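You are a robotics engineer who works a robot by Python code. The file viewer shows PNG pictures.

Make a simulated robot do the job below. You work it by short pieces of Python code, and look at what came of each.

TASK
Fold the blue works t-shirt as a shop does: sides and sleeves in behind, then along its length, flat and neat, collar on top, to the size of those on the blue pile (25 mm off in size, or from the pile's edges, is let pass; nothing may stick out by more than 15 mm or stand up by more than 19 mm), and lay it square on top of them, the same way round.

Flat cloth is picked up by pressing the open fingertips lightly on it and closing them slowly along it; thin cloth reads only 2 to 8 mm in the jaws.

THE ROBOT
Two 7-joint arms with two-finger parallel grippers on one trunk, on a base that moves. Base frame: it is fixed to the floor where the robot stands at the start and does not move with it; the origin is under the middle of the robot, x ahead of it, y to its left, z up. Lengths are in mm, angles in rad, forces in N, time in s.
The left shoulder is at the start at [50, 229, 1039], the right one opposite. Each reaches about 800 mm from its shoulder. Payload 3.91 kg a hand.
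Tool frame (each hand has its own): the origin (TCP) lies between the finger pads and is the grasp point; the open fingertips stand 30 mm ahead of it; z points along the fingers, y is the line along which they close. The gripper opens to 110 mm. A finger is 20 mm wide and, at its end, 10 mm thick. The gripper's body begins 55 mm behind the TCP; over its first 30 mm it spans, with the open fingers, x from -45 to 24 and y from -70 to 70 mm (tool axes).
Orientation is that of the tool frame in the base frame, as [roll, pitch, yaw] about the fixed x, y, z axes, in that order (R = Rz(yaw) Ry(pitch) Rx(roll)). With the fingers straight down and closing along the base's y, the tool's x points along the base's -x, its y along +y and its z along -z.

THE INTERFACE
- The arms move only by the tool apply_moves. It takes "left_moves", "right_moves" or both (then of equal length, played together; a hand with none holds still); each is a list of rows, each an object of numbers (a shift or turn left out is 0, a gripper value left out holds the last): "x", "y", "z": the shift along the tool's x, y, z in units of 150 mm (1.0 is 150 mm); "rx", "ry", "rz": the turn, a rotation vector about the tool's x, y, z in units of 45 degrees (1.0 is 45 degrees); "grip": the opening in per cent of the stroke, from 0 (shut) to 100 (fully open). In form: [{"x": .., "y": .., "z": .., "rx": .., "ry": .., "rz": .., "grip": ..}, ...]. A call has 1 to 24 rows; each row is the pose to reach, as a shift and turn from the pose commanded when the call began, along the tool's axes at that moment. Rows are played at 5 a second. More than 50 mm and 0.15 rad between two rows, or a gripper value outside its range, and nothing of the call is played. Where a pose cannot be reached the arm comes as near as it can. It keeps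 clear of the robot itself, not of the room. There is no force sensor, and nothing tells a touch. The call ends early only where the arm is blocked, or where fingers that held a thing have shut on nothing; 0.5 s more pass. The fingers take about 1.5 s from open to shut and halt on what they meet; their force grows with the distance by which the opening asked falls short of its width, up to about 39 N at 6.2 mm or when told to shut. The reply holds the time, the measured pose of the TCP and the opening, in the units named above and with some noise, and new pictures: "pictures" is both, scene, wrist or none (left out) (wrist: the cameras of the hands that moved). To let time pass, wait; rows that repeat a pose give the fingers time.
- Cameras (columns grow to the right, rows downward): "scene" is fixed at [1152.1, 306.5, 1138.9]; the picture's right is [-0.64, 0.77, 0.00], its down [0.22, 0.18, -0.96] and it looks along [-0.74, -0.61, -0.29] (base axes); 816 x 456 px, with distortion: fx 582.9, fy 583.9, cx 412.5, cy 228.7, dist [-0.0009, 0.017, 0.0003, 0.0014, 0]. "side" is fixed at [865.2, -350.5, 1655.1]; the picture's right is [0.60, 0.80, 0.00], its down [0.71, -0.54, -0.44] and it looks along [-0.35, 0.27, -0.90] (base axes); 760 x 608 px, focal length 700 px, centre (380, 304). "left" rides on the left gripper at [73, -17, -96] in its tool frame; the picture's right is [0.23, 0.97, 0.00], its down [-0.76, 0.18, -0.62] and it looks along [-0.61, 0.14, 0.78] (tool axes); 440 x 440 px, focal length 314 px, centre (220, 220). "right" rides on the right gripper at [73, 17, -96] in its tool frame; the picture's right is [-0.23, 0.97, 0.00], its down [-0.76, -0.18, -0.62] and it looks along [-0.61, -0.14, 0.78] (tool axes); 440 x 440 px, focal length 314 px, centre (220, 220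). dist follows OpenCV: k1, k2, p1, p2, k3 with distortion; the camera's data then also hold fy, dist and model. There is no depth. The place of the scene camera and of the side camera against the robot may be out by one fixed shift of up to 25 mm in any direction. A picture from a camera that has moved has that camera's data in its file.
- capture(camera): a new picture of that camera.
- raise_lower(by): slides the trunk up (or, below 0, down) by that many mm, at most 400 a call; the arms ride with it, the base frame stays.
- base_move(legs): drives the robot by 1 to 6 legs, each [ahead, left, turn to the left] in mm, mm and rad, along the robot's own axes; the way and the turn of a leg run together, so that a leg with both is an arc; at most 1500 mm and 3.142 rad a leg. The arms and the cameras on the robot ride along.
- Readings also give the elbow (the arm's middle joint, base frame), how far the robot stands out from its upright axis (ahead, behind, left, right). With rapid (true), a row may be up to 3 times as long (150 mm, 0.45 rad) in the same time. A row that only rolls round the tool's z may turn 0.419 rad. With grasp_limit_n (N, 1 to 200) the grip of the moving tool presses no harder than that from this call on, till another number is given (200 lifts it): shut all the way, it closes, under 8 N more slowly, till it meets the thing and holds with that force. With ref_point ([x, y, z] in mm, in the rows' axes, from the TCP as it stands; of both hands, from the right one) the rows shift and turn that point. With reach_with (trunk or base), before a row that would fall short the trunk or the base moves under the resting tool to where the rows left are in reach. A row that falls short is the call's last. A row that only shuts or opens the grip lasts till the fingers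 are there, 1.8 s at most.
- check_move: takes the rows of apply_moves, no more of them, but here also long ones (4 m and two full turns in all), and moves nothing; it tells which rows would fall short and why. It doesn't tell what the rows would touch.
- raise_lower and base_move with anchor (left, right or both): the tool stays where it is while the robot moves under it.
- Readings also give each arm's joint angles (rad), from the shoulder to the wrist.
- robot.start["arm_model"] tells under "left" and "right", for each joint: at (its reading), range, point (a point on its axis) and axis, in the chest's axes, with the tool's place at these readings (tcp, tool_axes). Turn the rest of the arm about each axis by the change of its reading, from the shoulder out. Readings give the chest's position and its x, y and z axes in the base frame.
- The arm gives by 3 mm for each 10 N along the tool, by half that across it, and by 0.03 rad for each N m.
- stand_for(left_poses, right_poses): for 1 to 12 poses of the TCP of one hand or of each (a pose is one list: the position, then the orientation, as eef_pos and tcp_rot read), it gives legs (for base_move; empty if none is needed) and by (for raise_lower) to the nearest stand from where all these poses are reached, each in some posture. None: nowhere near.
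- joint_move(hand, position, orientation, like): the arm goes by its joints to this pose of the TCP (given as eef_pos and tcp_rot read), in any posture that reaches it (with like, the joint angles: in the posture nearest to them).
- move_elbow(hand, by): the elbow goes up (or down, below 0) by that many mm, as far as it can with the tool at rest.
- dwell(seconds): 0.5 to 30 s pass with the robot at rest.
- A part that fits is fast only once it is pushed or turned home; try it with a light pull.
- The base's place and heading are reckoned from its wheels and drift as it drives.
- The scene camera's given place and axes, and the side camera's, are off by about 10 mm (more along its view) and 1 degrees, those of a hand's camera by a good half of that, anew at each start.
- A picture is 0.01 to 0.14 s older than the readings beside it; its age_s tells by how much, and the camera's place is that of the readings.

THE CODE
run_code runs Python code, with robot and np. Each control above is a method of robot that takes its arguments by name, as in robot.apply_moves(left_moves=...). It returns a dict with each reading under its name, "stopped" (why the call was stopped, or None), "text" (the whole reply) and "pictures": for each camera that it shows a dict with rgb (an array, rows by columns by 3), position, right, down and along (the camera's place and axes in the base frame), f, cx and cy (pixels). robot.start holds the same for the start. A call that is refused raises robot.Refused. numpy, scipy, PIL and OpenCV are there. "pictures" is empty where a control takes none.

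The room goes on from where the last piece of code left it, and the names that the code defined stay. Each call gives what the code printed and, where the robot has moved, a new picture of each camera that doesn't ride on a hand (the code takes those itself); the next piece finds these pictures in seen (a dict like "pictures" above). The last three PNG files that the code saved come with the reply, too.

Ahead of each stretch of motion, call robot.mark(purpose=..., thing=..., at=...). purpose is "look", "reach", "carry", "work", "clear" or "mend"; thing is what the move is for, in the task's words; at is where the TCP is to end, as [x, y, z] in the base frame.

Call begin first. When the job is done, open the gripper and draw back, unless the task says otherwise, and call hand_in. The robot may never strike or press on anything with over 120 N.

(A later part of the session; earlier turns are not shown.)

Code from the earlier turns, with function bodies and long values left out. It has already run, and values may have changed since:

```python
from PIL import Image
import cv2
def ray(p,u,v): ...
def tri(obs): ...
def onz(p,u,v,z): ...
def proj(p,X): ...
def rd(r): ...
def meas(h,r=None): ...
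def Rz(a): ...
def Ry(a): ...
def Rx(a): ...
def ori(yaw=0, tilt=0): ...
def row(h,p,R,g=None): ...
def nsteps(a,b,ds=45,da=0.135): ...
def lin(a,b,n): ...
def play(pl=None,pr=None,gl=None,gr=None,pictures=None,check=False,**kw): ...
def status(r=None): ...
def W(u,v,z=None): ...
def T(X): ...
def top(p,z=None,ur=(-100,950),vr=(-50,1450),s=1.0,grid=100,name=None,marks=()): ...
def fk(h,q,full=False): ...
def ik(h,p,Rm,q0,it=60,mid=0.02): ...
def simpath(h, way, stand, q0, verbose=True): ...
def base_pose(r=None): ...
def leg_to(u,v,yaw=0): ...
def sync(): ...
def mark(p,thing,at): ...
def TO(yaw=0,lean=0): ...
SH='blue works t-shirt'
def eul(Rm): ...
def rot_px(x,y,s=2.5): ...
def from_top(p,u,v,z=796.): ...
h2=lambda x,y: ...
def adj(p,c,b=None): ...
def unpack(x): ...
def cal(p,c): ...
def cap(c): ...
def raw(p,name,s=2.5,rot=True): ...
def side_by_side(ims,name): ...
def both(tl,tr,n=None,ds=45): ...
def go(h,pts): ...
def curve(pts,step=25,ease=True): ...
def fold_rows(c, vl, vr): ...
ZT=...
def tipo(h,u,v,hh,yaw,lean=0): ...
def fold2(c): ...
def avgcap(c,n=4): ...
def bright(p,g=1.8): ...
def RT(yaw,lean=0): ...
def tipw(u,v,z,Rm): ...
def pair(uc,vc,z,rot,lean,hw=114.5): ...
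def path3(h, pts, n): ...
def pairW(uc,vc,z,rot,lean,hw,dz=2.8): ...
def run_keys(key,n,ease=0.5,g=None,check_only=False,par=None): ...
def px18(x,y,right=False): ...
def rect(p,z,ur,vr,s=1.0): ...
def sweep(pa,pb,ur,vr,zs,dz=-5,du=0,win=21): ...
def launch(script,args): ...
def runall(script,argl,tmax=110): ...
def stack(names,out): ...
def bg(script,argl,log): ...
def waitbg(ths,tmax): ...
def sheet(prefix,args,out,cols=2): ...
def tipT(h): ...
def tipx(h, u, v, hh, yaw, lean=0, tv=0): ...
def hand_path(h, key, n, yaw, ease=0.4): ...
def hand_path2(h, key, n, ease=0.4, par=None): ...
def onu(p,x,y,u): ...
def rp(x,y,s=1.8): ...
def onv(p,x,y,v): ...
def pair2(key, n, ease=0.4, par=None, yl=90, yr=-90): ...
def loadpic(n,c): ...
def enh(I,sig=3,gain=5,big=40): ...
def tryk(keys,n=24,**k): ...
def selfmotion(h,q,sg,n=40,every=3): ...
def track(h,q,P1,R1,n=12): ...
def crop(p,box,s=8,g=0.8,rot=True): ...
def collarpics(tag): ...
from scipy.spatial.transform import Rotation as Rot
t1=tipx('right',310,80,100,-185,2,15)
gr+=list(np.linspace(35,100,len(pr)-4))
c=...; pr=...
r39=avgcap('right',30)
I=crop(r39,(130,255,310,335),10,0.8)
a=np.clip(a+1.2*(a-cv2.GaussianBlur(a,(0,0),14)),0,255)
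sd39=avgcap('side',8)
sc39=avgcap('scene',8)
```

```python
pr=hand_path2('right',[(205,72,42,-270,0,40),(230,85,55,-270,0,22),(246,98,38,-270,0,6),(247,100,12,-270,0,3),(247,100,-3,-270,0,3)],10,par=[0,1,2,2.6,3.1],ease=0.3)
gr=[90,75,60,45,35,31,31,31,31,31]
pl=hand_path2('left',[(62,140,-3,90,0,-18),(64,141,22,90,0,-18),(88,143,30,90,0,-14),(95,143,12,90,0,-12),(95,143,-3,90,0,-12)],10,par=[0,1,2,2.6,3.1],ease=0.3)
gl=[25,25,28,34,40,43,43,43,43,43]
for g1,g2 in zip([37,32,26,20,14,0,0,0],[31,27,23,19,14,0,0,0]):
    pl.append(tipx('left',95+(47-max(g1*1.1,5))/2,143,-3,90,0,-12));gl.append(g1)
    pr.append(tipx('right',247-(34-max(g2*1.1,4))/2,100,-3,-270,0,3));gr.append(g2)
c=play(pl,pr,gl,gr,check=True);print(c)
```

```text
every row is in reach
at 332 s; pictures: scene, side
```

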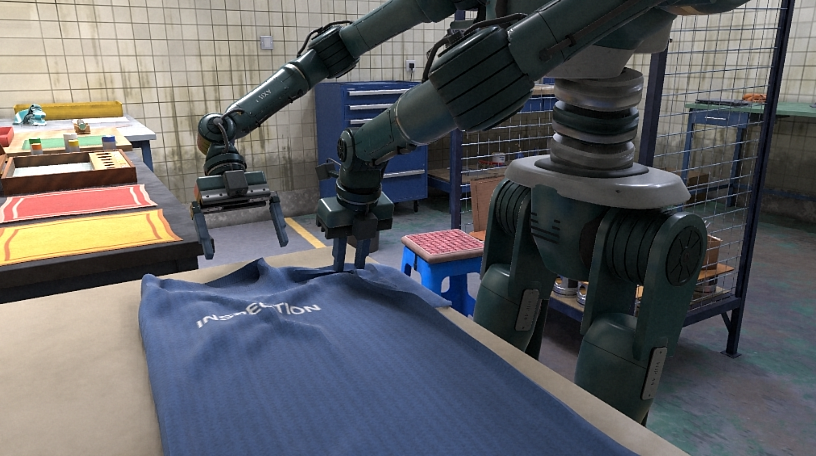

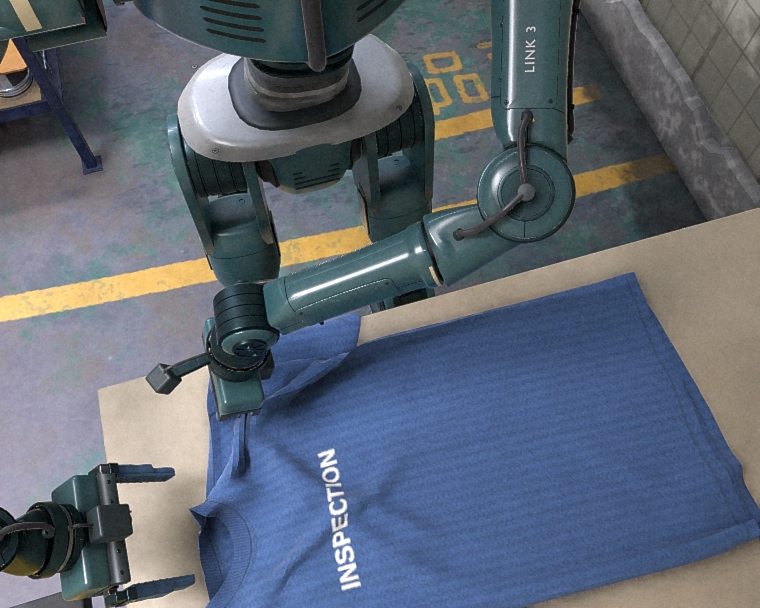

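```python
pr=hand_path2('right',[(205,72,42,-270,0,40),(230,85,55,-270,0,22),(247,98,38,-270,0,6),(248,100,12,-270,0,3),(248,100,-3,-270,0,3)],10,par=[0,1,2,2.6,3.1],ease=0.3)
gr=[90,75,60,45,35,31,31,31,31,31]
pl=hand_path2('left',[(62,140,-3,90,0,-18),(63,141,18,90,0,-18),(72,146,24,90,0,-14),(75,147,10,90,0,-12),(75,147,-3,90,0,-12)],10,par=[0,1,2,2.6,3.1],ease=0.3)
gl=[25,25,28,34,40,43,43,43,43,43]
for g1,g2 in zip([37,32,26,20,14,0,0,0],[31,27,23,19,14,0,0,0]):
    pl.append(tipx('left',75+(47-max(g1*1.1,5))/2,147,-3,90,0,-12));gl.append(g1)
    pr.append(tipx('right',248,100,-3,-270,0,3));gr.append(g2)
c=play(pl,pr,gl,gr,check=True);print(c)
if 'fall short' not in c:
    mark('mend','snagged collar of the '+SH,pr[-1][0])
    r=play(pl,pr,gl,gr);status();collarpics('p4')
```

```text
every row is in reach
left [ 542.4 -351.   836.7] err [-2.2 -1.2  4.4] ang 0.009 grip 5.1 q [1.077, -0.244, -1.88, 1.145, -1.944, 1.016, -0.045] elb [626.1, -41.0, 1129.0]
right [ 670.8 -452.6  830.6] err [2.1 0.7 2.9] ang 0.011 grip 2.3 q [1.093, 0.67, -1.649, 1.3, -1.817, 1.075, 2.262] elb [409.0, -538.0, 1156.0]
t 335.7 base [289.4, -60.9, -0.35] chest [289.0, -61.0, 1274.7]
at 336 s; pictures: scene, side, b.png, c.png
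```

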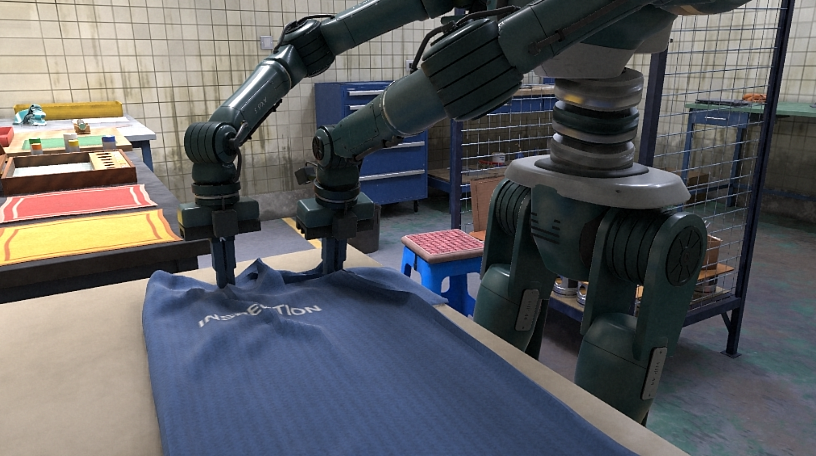

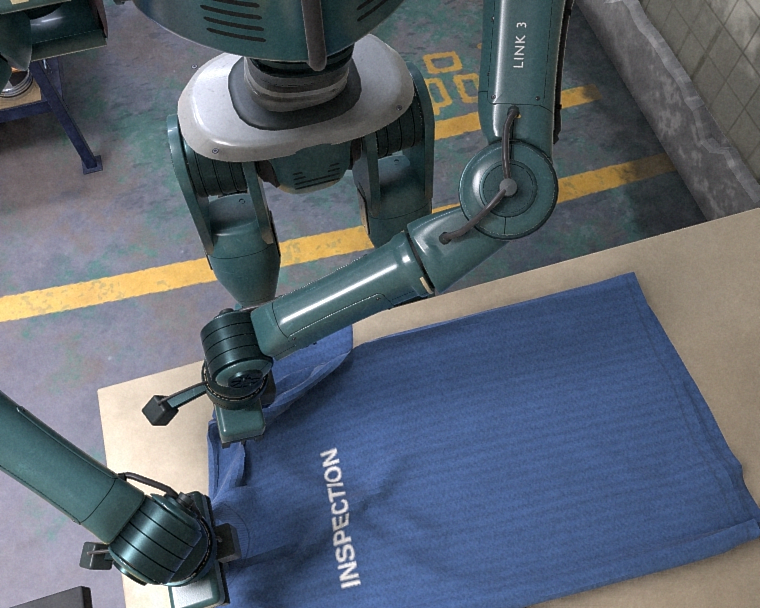

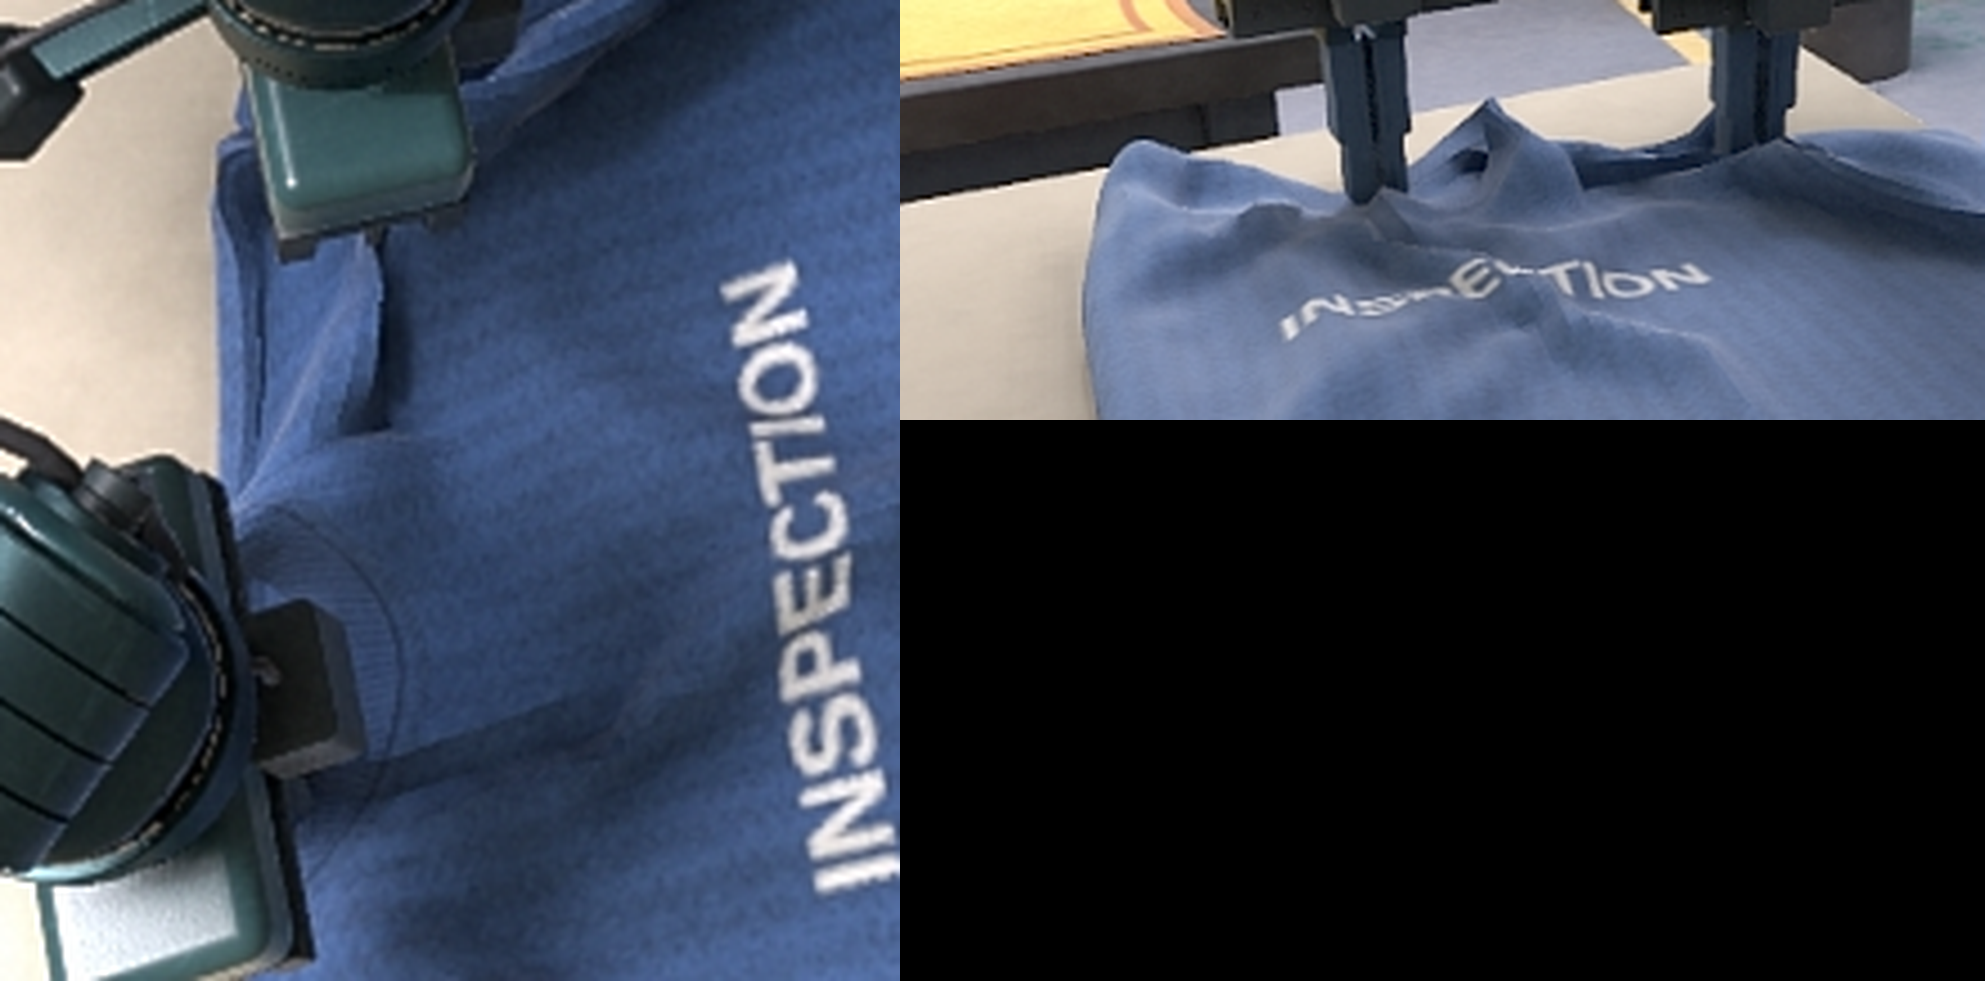

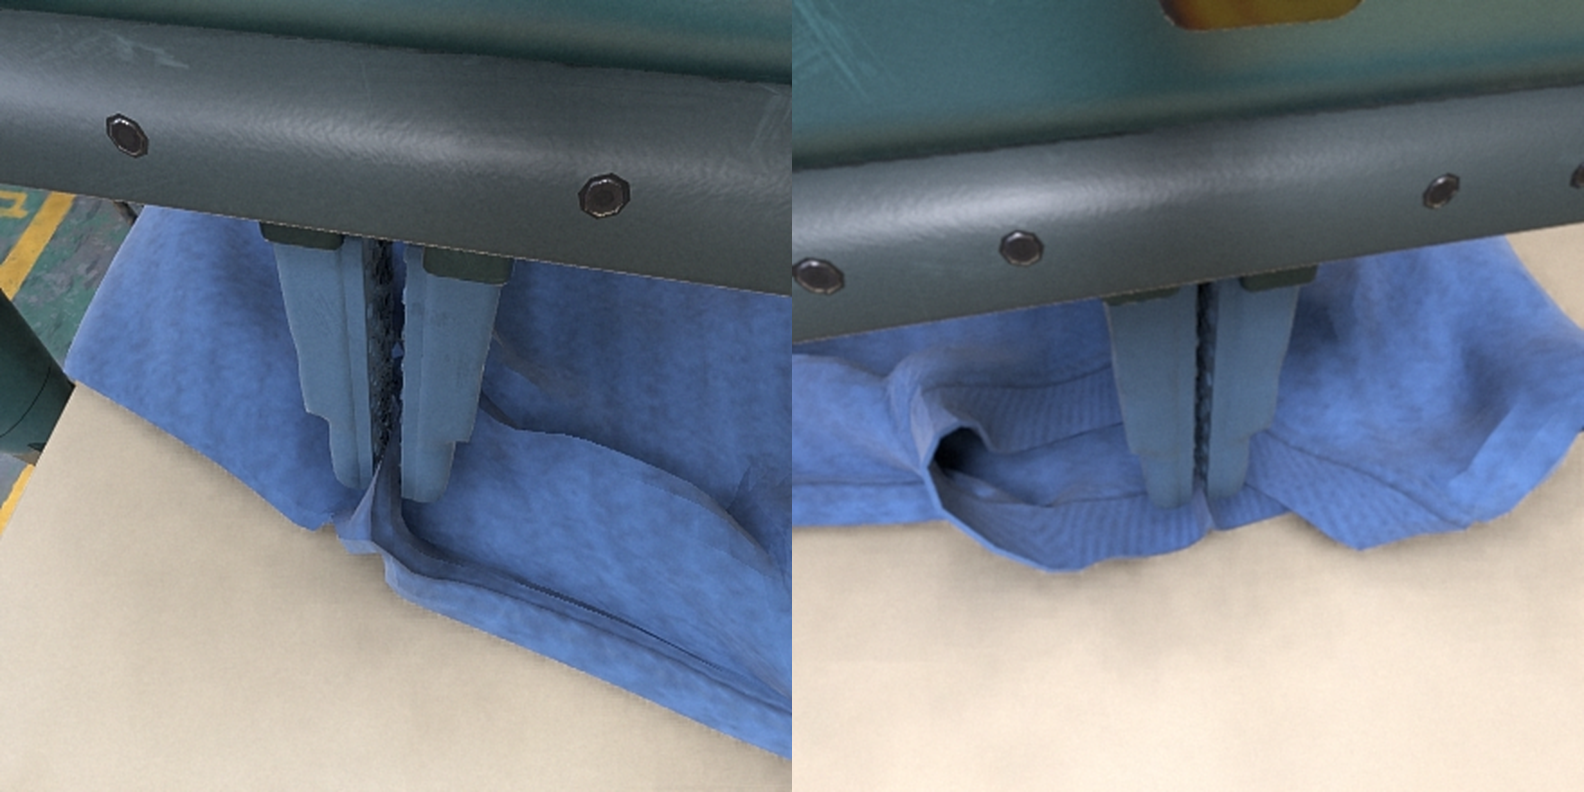

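```python
pr=[tipx('right',u,v,h,-270,0,3) for u,v,h in ((250,100,3),(257,99,6),(265,98,7),(272,97,7),(279,96,7))]
r=play(None,pr,None,0);status();collarpics('p5')
```

```text
left [ 545.8 -352.2  836.8] err [ 1.2 -2.4  4.5] ang 0.011 grip 5.5 q [1.079, -0.244, -1.88, 1.141, -1.95, 1.011, -0.044] elb [626.0, -41.0, 1130.1]
right [ 695.6 -466.   836.3] err [-0.9  1.7 -1.4] ang 0.007 grip 2.3 q [1.112, 0.604, -1.621, 1.15, -1.752, 1.114, 2.152] elb [426.9, -526.1, 1155.9]
t 337.2 base [289.4, -60.9, -0.35] chest [289.5, -61.4, 1274.7]
at 339 s; pictures: scene, side, b.png, c.png
```

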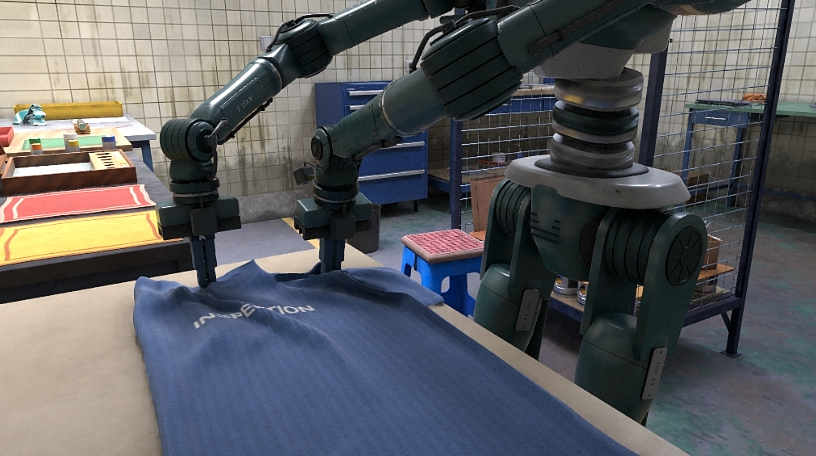

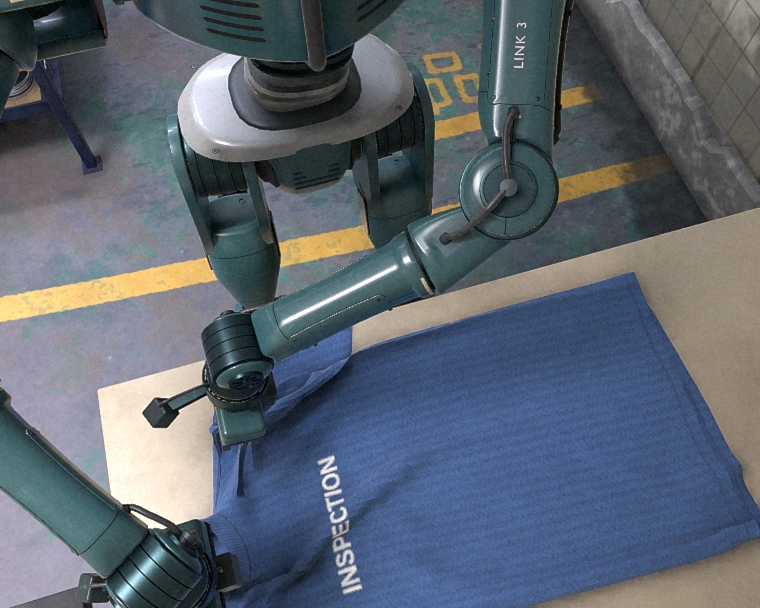

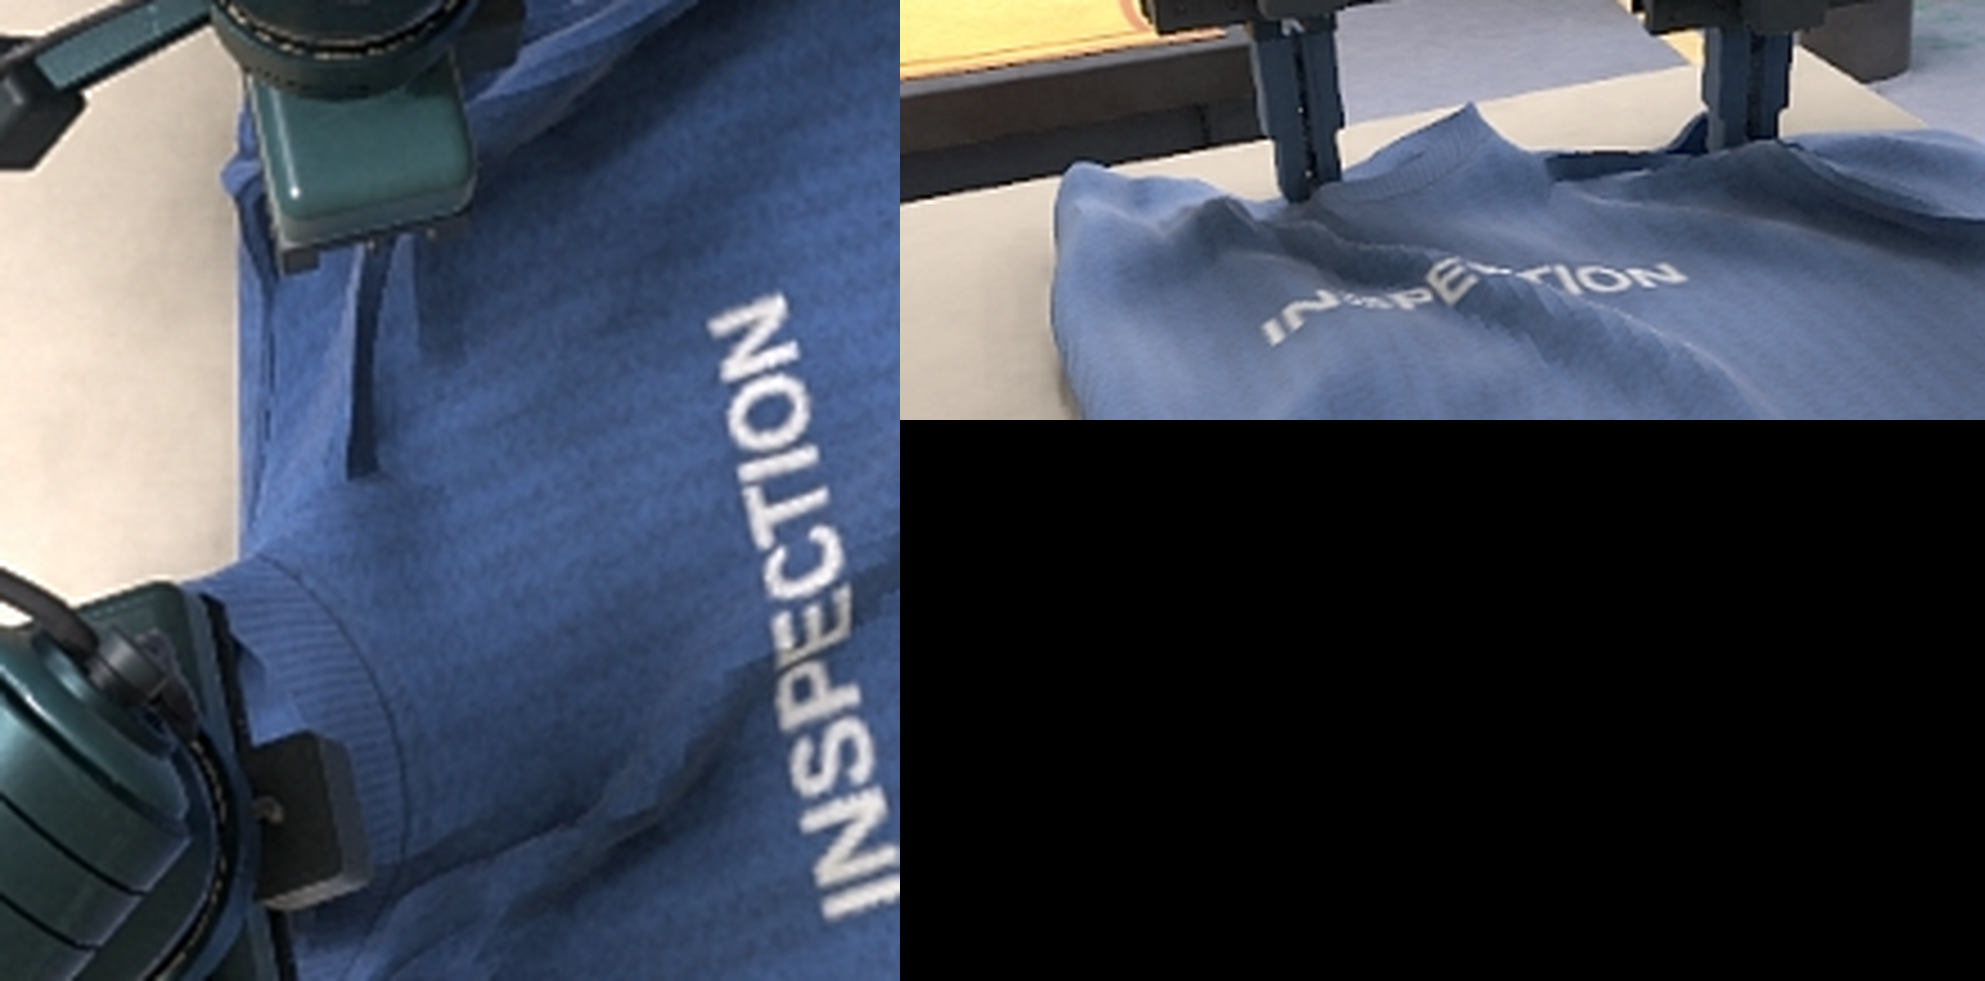

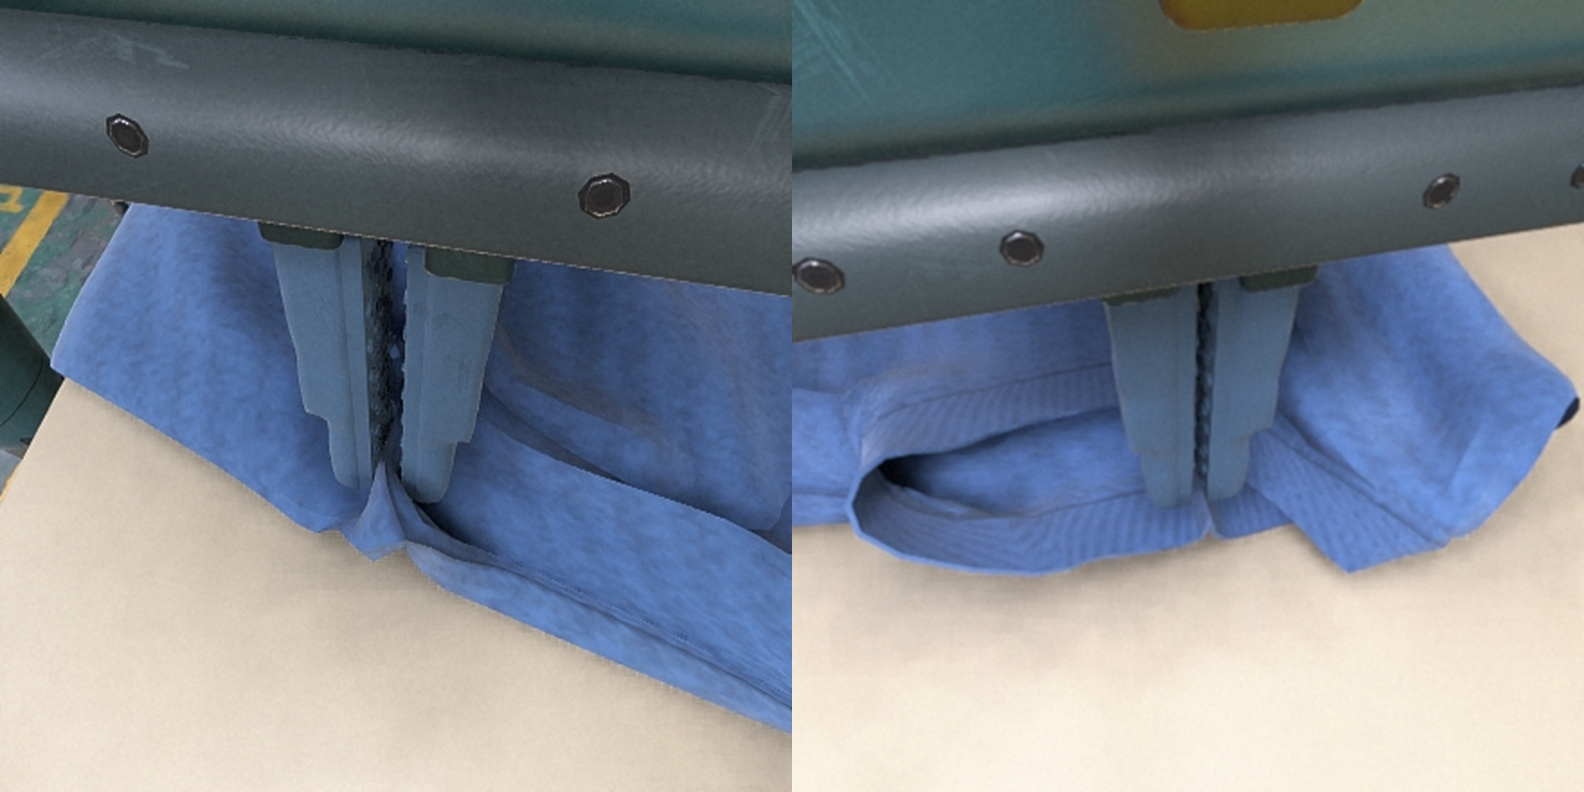

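```python
r40=avgcap('right',12)
pr=[tipx('right',u,v,h,-270,0,3) for u,v,h in ((285,95,8),(292,94,9),(299,93,9),(299,93,9))]
r=play(None,pr,None,0);status();collarpics('p6')
r41=avgcap('right',12)
A=crop(r40,(0,185,260,335),6.5,1.1);B=crop(r41,(0,185,260,335),6.5,1.1)
I=Image.new('RGB',(A.width,A.height*2));I.paste(A,(0,0));I.paste(B,(0,A.height));I.save('a.png')
```

```text
left [ 549.6 -352.8  836.9] err [ 5.  -3.   4.6] ang 0.023 grip 3.5 q [1.082, -0.241, -1.88, 1.143, -1.96, 1.005, -0.035] elb [627.0, -39.9, 1130.1]
right [ 710.3 -473.1  837.5] err [-3.9  4.2 -2.2] ang 0.02 grip 2.3 q [1.119, 0.55, -1.604, 1.037, -1.716, 1.136, 2.079] elb [439.9, -515.9, 1154.1]
t 340.7 base [289.4, -60.9, -0.35] chest [289.5, -61.6, 1274.9]
at 341 s; pictures: scene, side, b.png, c.png, a.png
```

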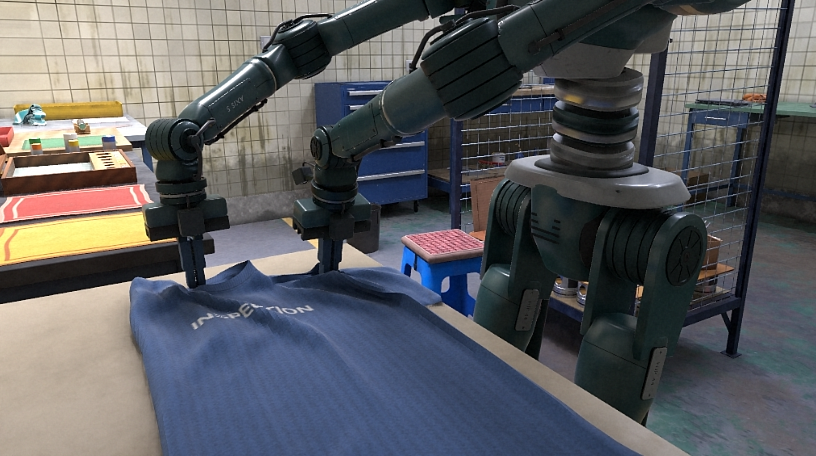

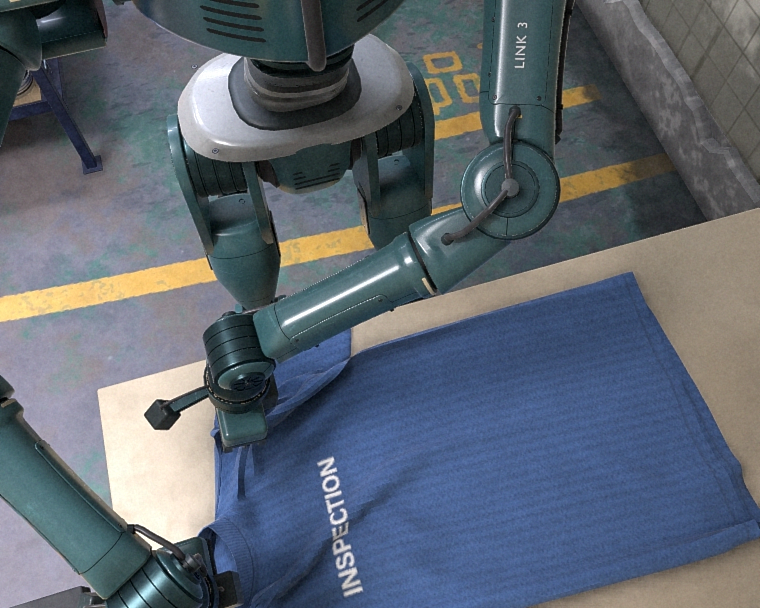

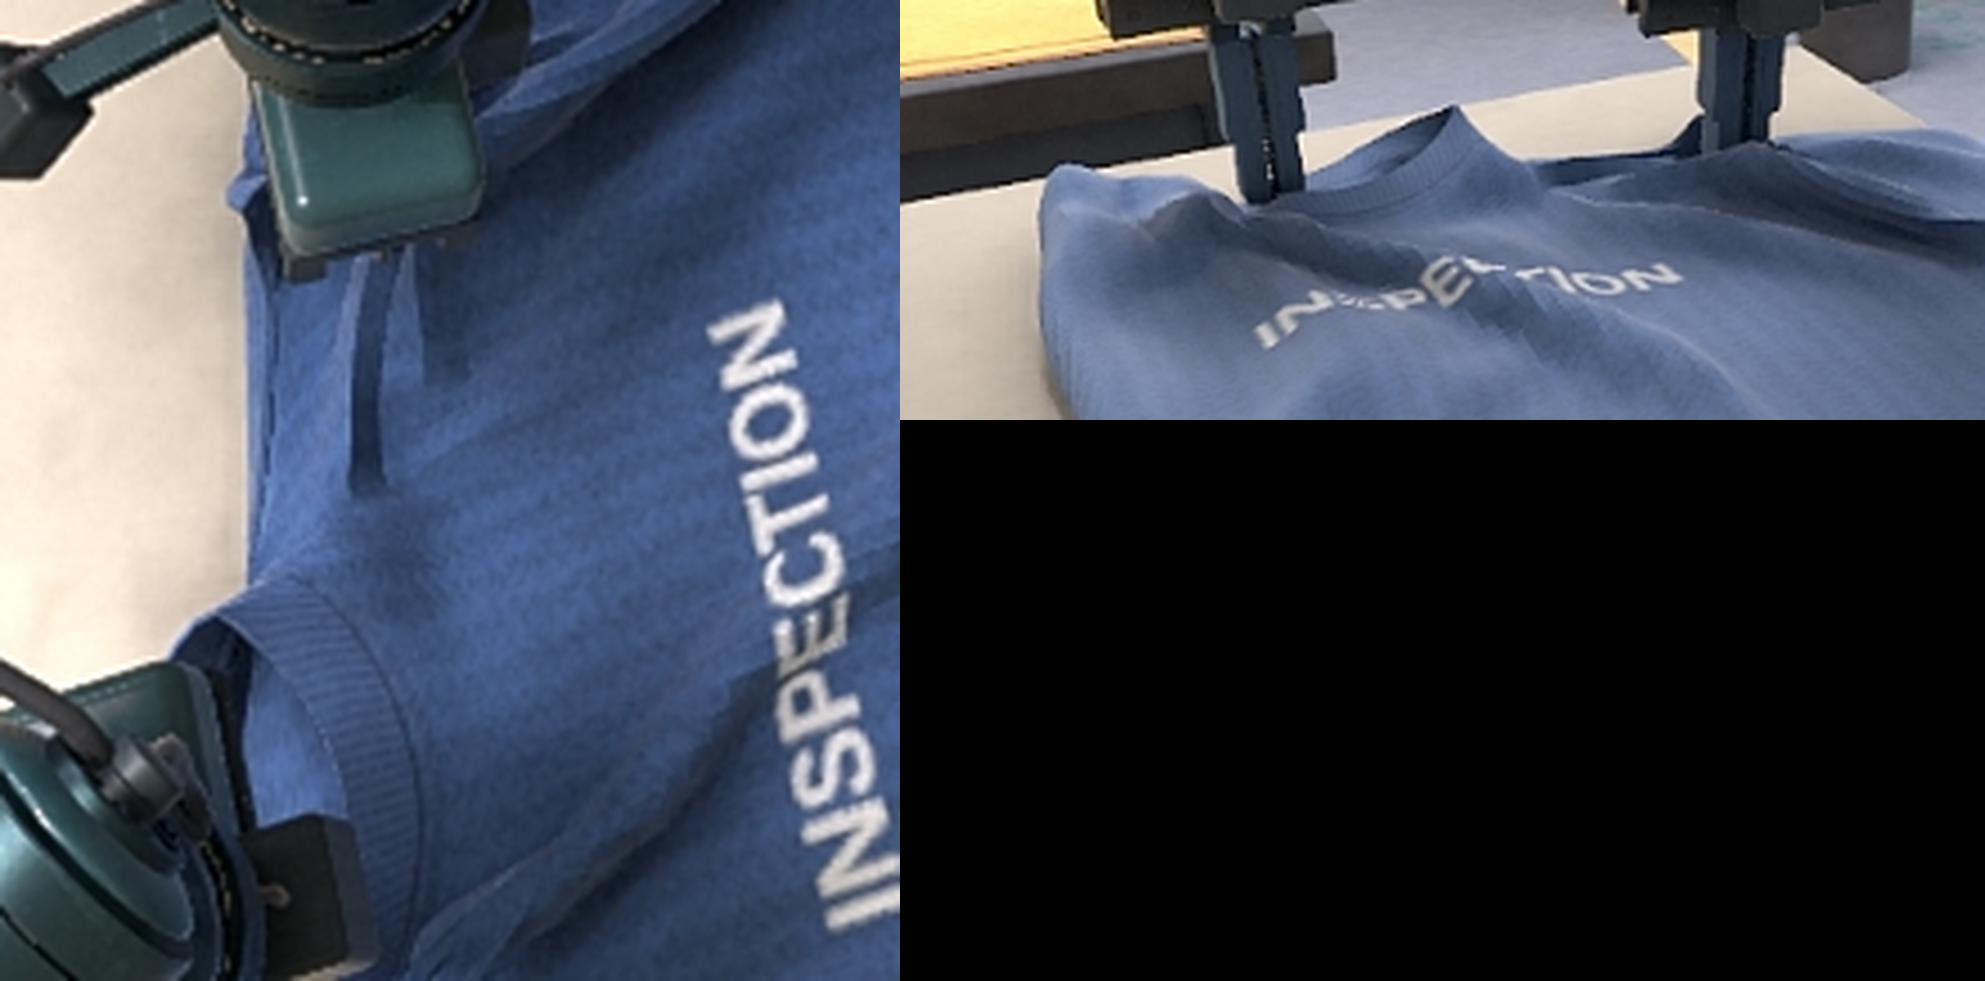

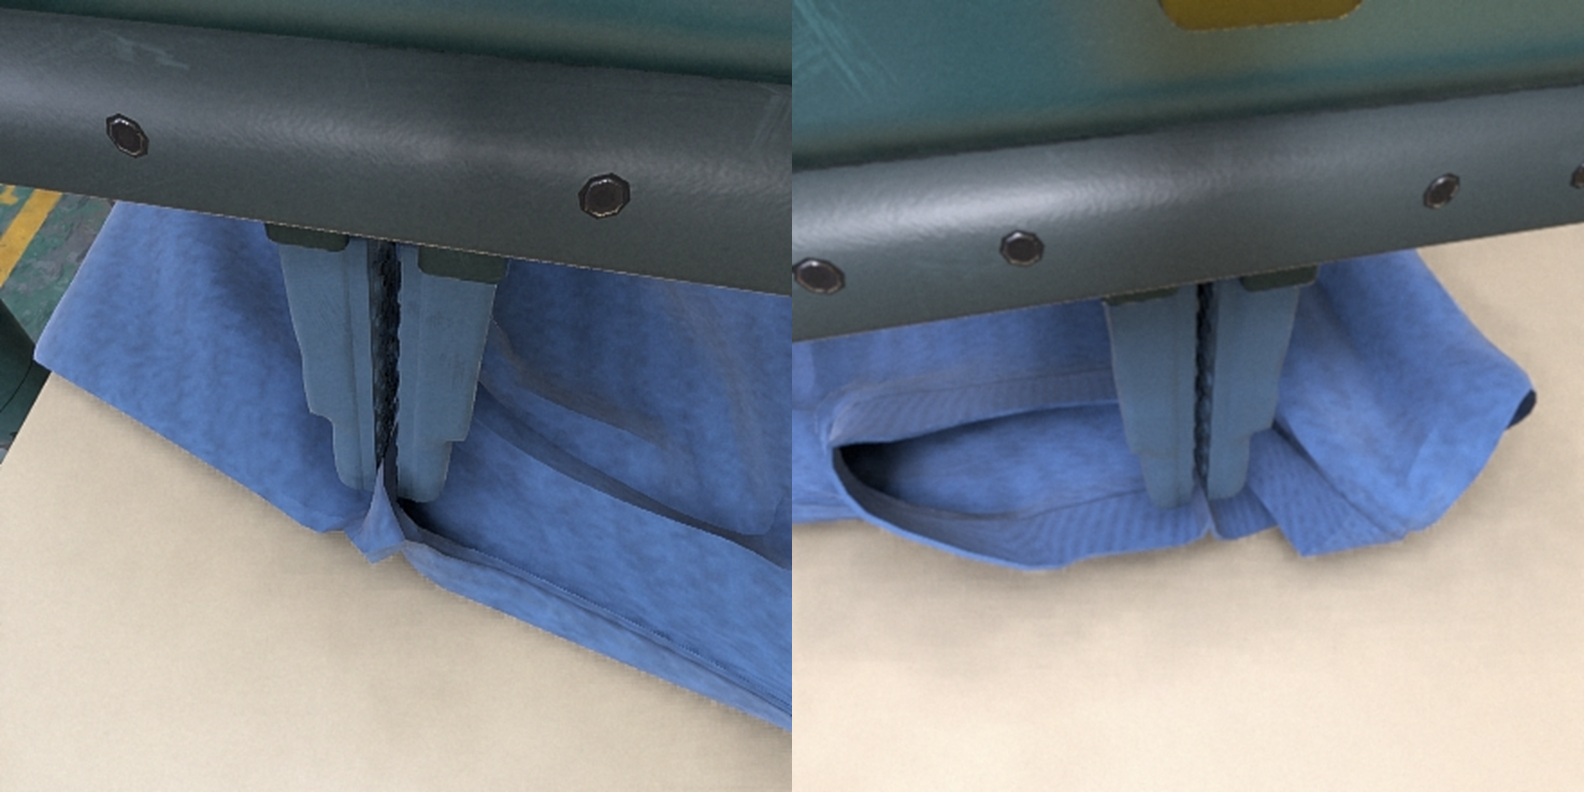

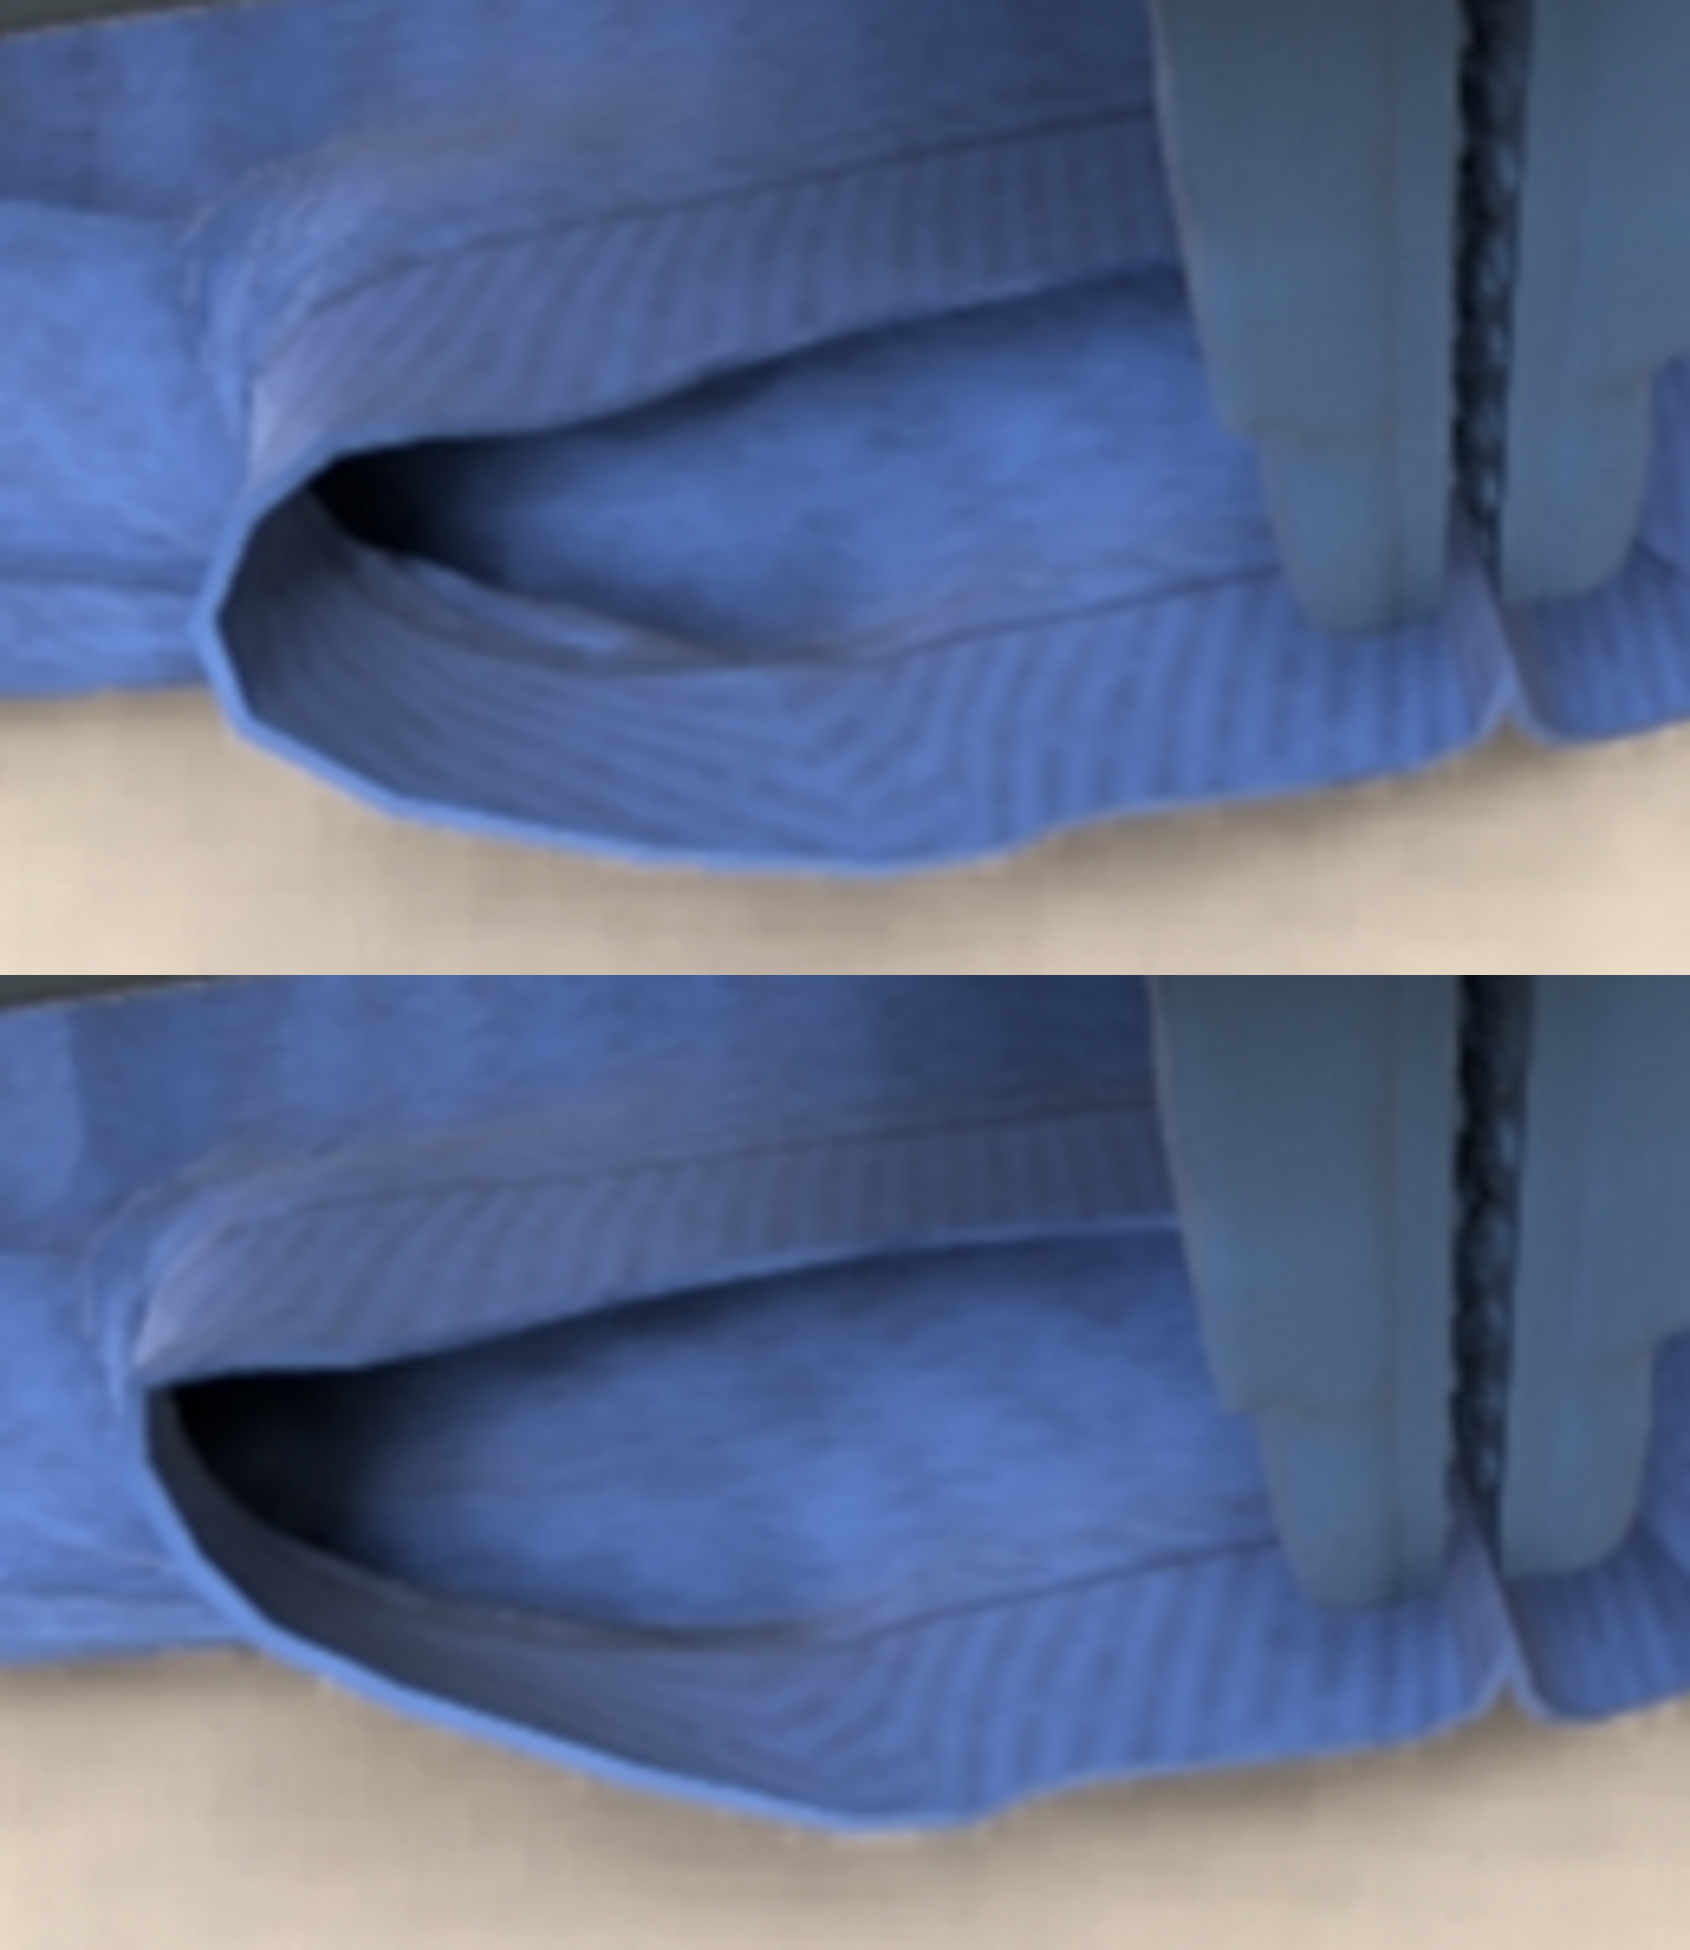

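```python
K=[(302,93,10,3),(306,90,16,8),(309,84,22,14),(311,90,24,8),(312,100,22,-2),(313,106,15,-6),(314,98,10,0),(314,93,9,3)]
pr=[tipx('right',u,v,h,-270,0,tv) for u,v,h,tv in K]
pl=[tipx('left',96,147,h,90,0,-12) for h in (-5,-6,-6,-6,-6,-6,-6,-6)]
r=play(pl,pr,0,0);status();collarpics('p7')
r42=avgcap('right',12);crop(r42,(0,185,260,335),6.5,1.1).save('a.png')
```

```text
Traceback (most recent call last):
  File "code117", line 4, in <module>
    r=play(pl,pr,0,0);status();collarpics('p7')
  File "code4", line 11, in play
    r=rd(robot.apply_moves(**a,**kw))
         ~~~~~~~~~~~~~~~~~^^^^^^^^^^
Refused: row 5 steps farther than a row can; nothing moved
at 341 s; pictures: scene, side
```

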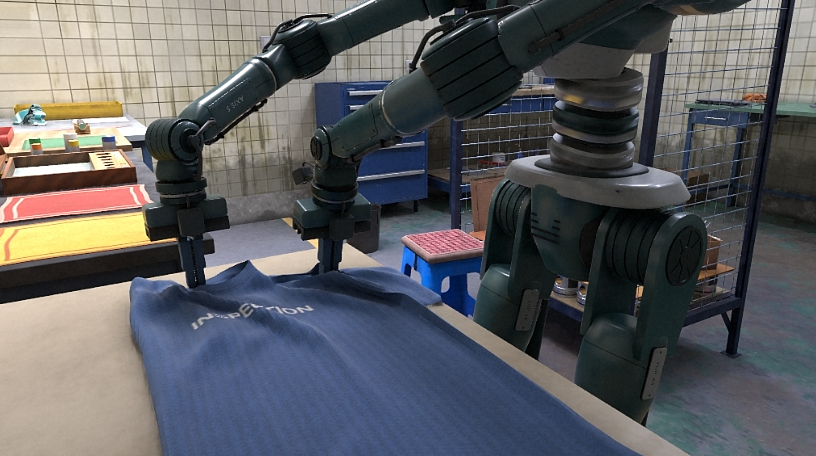

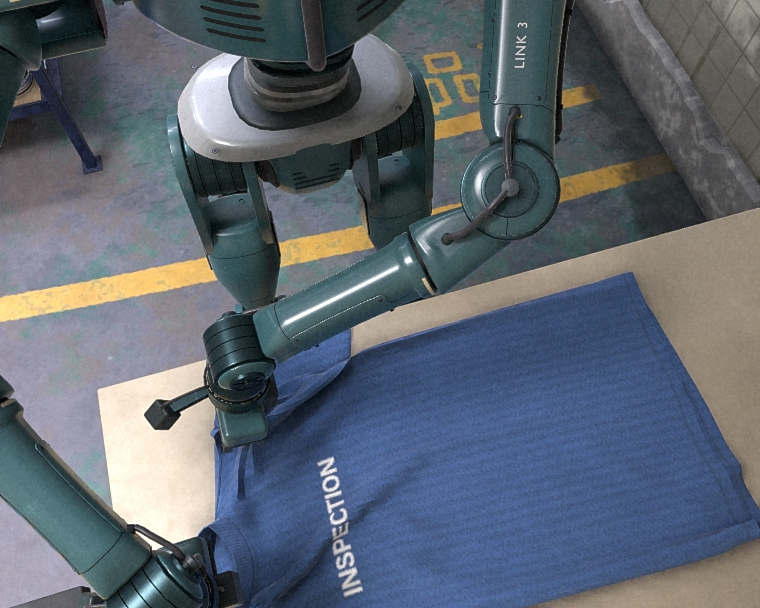

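```python
K=[(301,93,10,6),(303,92,14,13),(305,91,19,20),(307,91,24,27),(308,91,28,34),(309,91,30,40),(309,91,30,40)]
pr=[tipx('right',u,v,h,-270,0,tv) for u,v,h,tv in K]
pl=[tipx('left',96,147,h,90,0,-12) for h in (-5,-6,-6,-6,-6,-6,-6)]
for q_ in pr[-1:]:
    print('camera at',T(q_[0]+q_[1]@np.array([73,17,-96])))
c=play(pl,pr,0,0,check=True);print(c)
```

```text
camera at [292.  -45.9 880.3]
every row is in reach
at 341 s; pictures: scene, side
```

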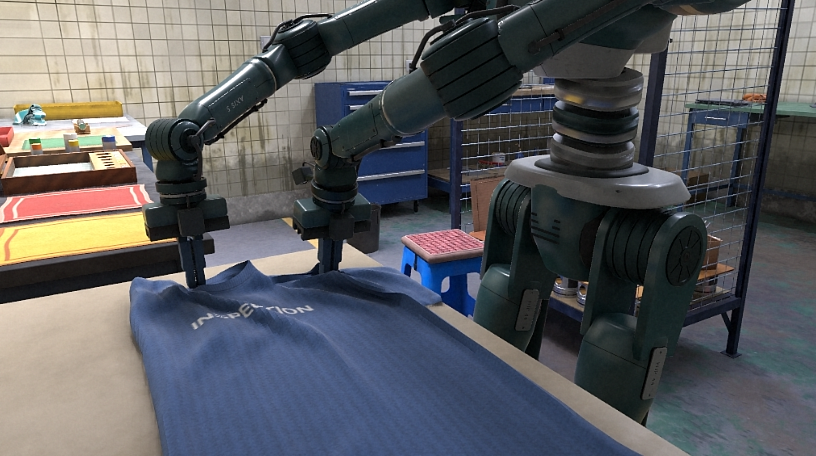

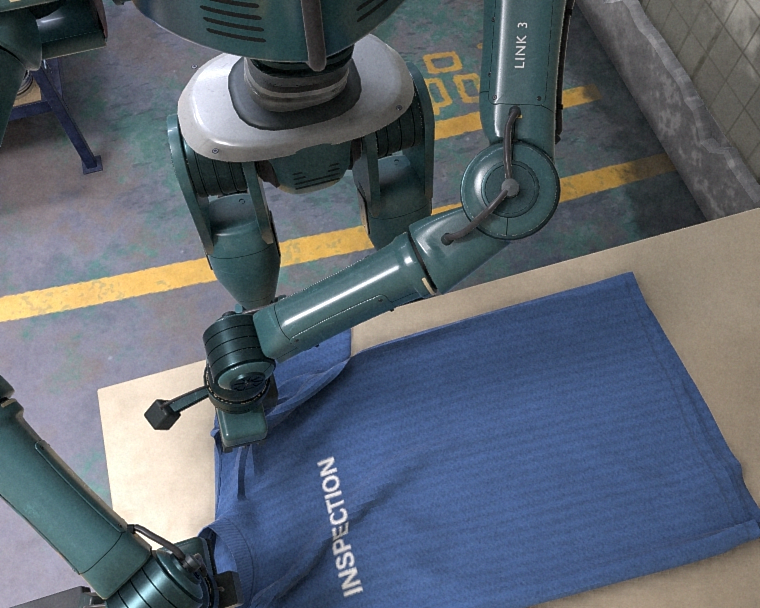

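```python
K=[(301,93,12,6),(303,92,18,13),(304,91,25,20),(305,91,32,27),(306,91,38,34),(306,91,42,39),(306,91,42,39)]
pr=[tipx('right',u,v,h,-270,0,tv) for u,v,h,tv in K]
r=play(pl,pr,0,0);status();collarpics('p7')
r42=avgcap('right',12);crop(r42,(0,185,260,335),6.5,0.9).save('a.png')
```

```text
left [ 551.6 -354.1  837.2] err [ 7.  -4.3  7.9] ang 0.027 grip 3.5 q [1.082, -0.244, -1.88, 1.133, -1.962, 1.004, -0.038] elb [626.0, -41.0, 1129.8]
right [ 709.  -493.5  861.6] err [-5.2  4.4 -4.4] ang 0.031 grip 2.3 q [0.965, 0.602, -1.244, 0.724, -1.154, 1.241, 1.396] elb [412.0, -520.9, 1127.9]
t 342.6 base [289.4, -60.9, -0.35] chest [289.3, -61.4, 1274.9]
at 343 s; pictures: scene, side, b.png, c.png, a.png
```

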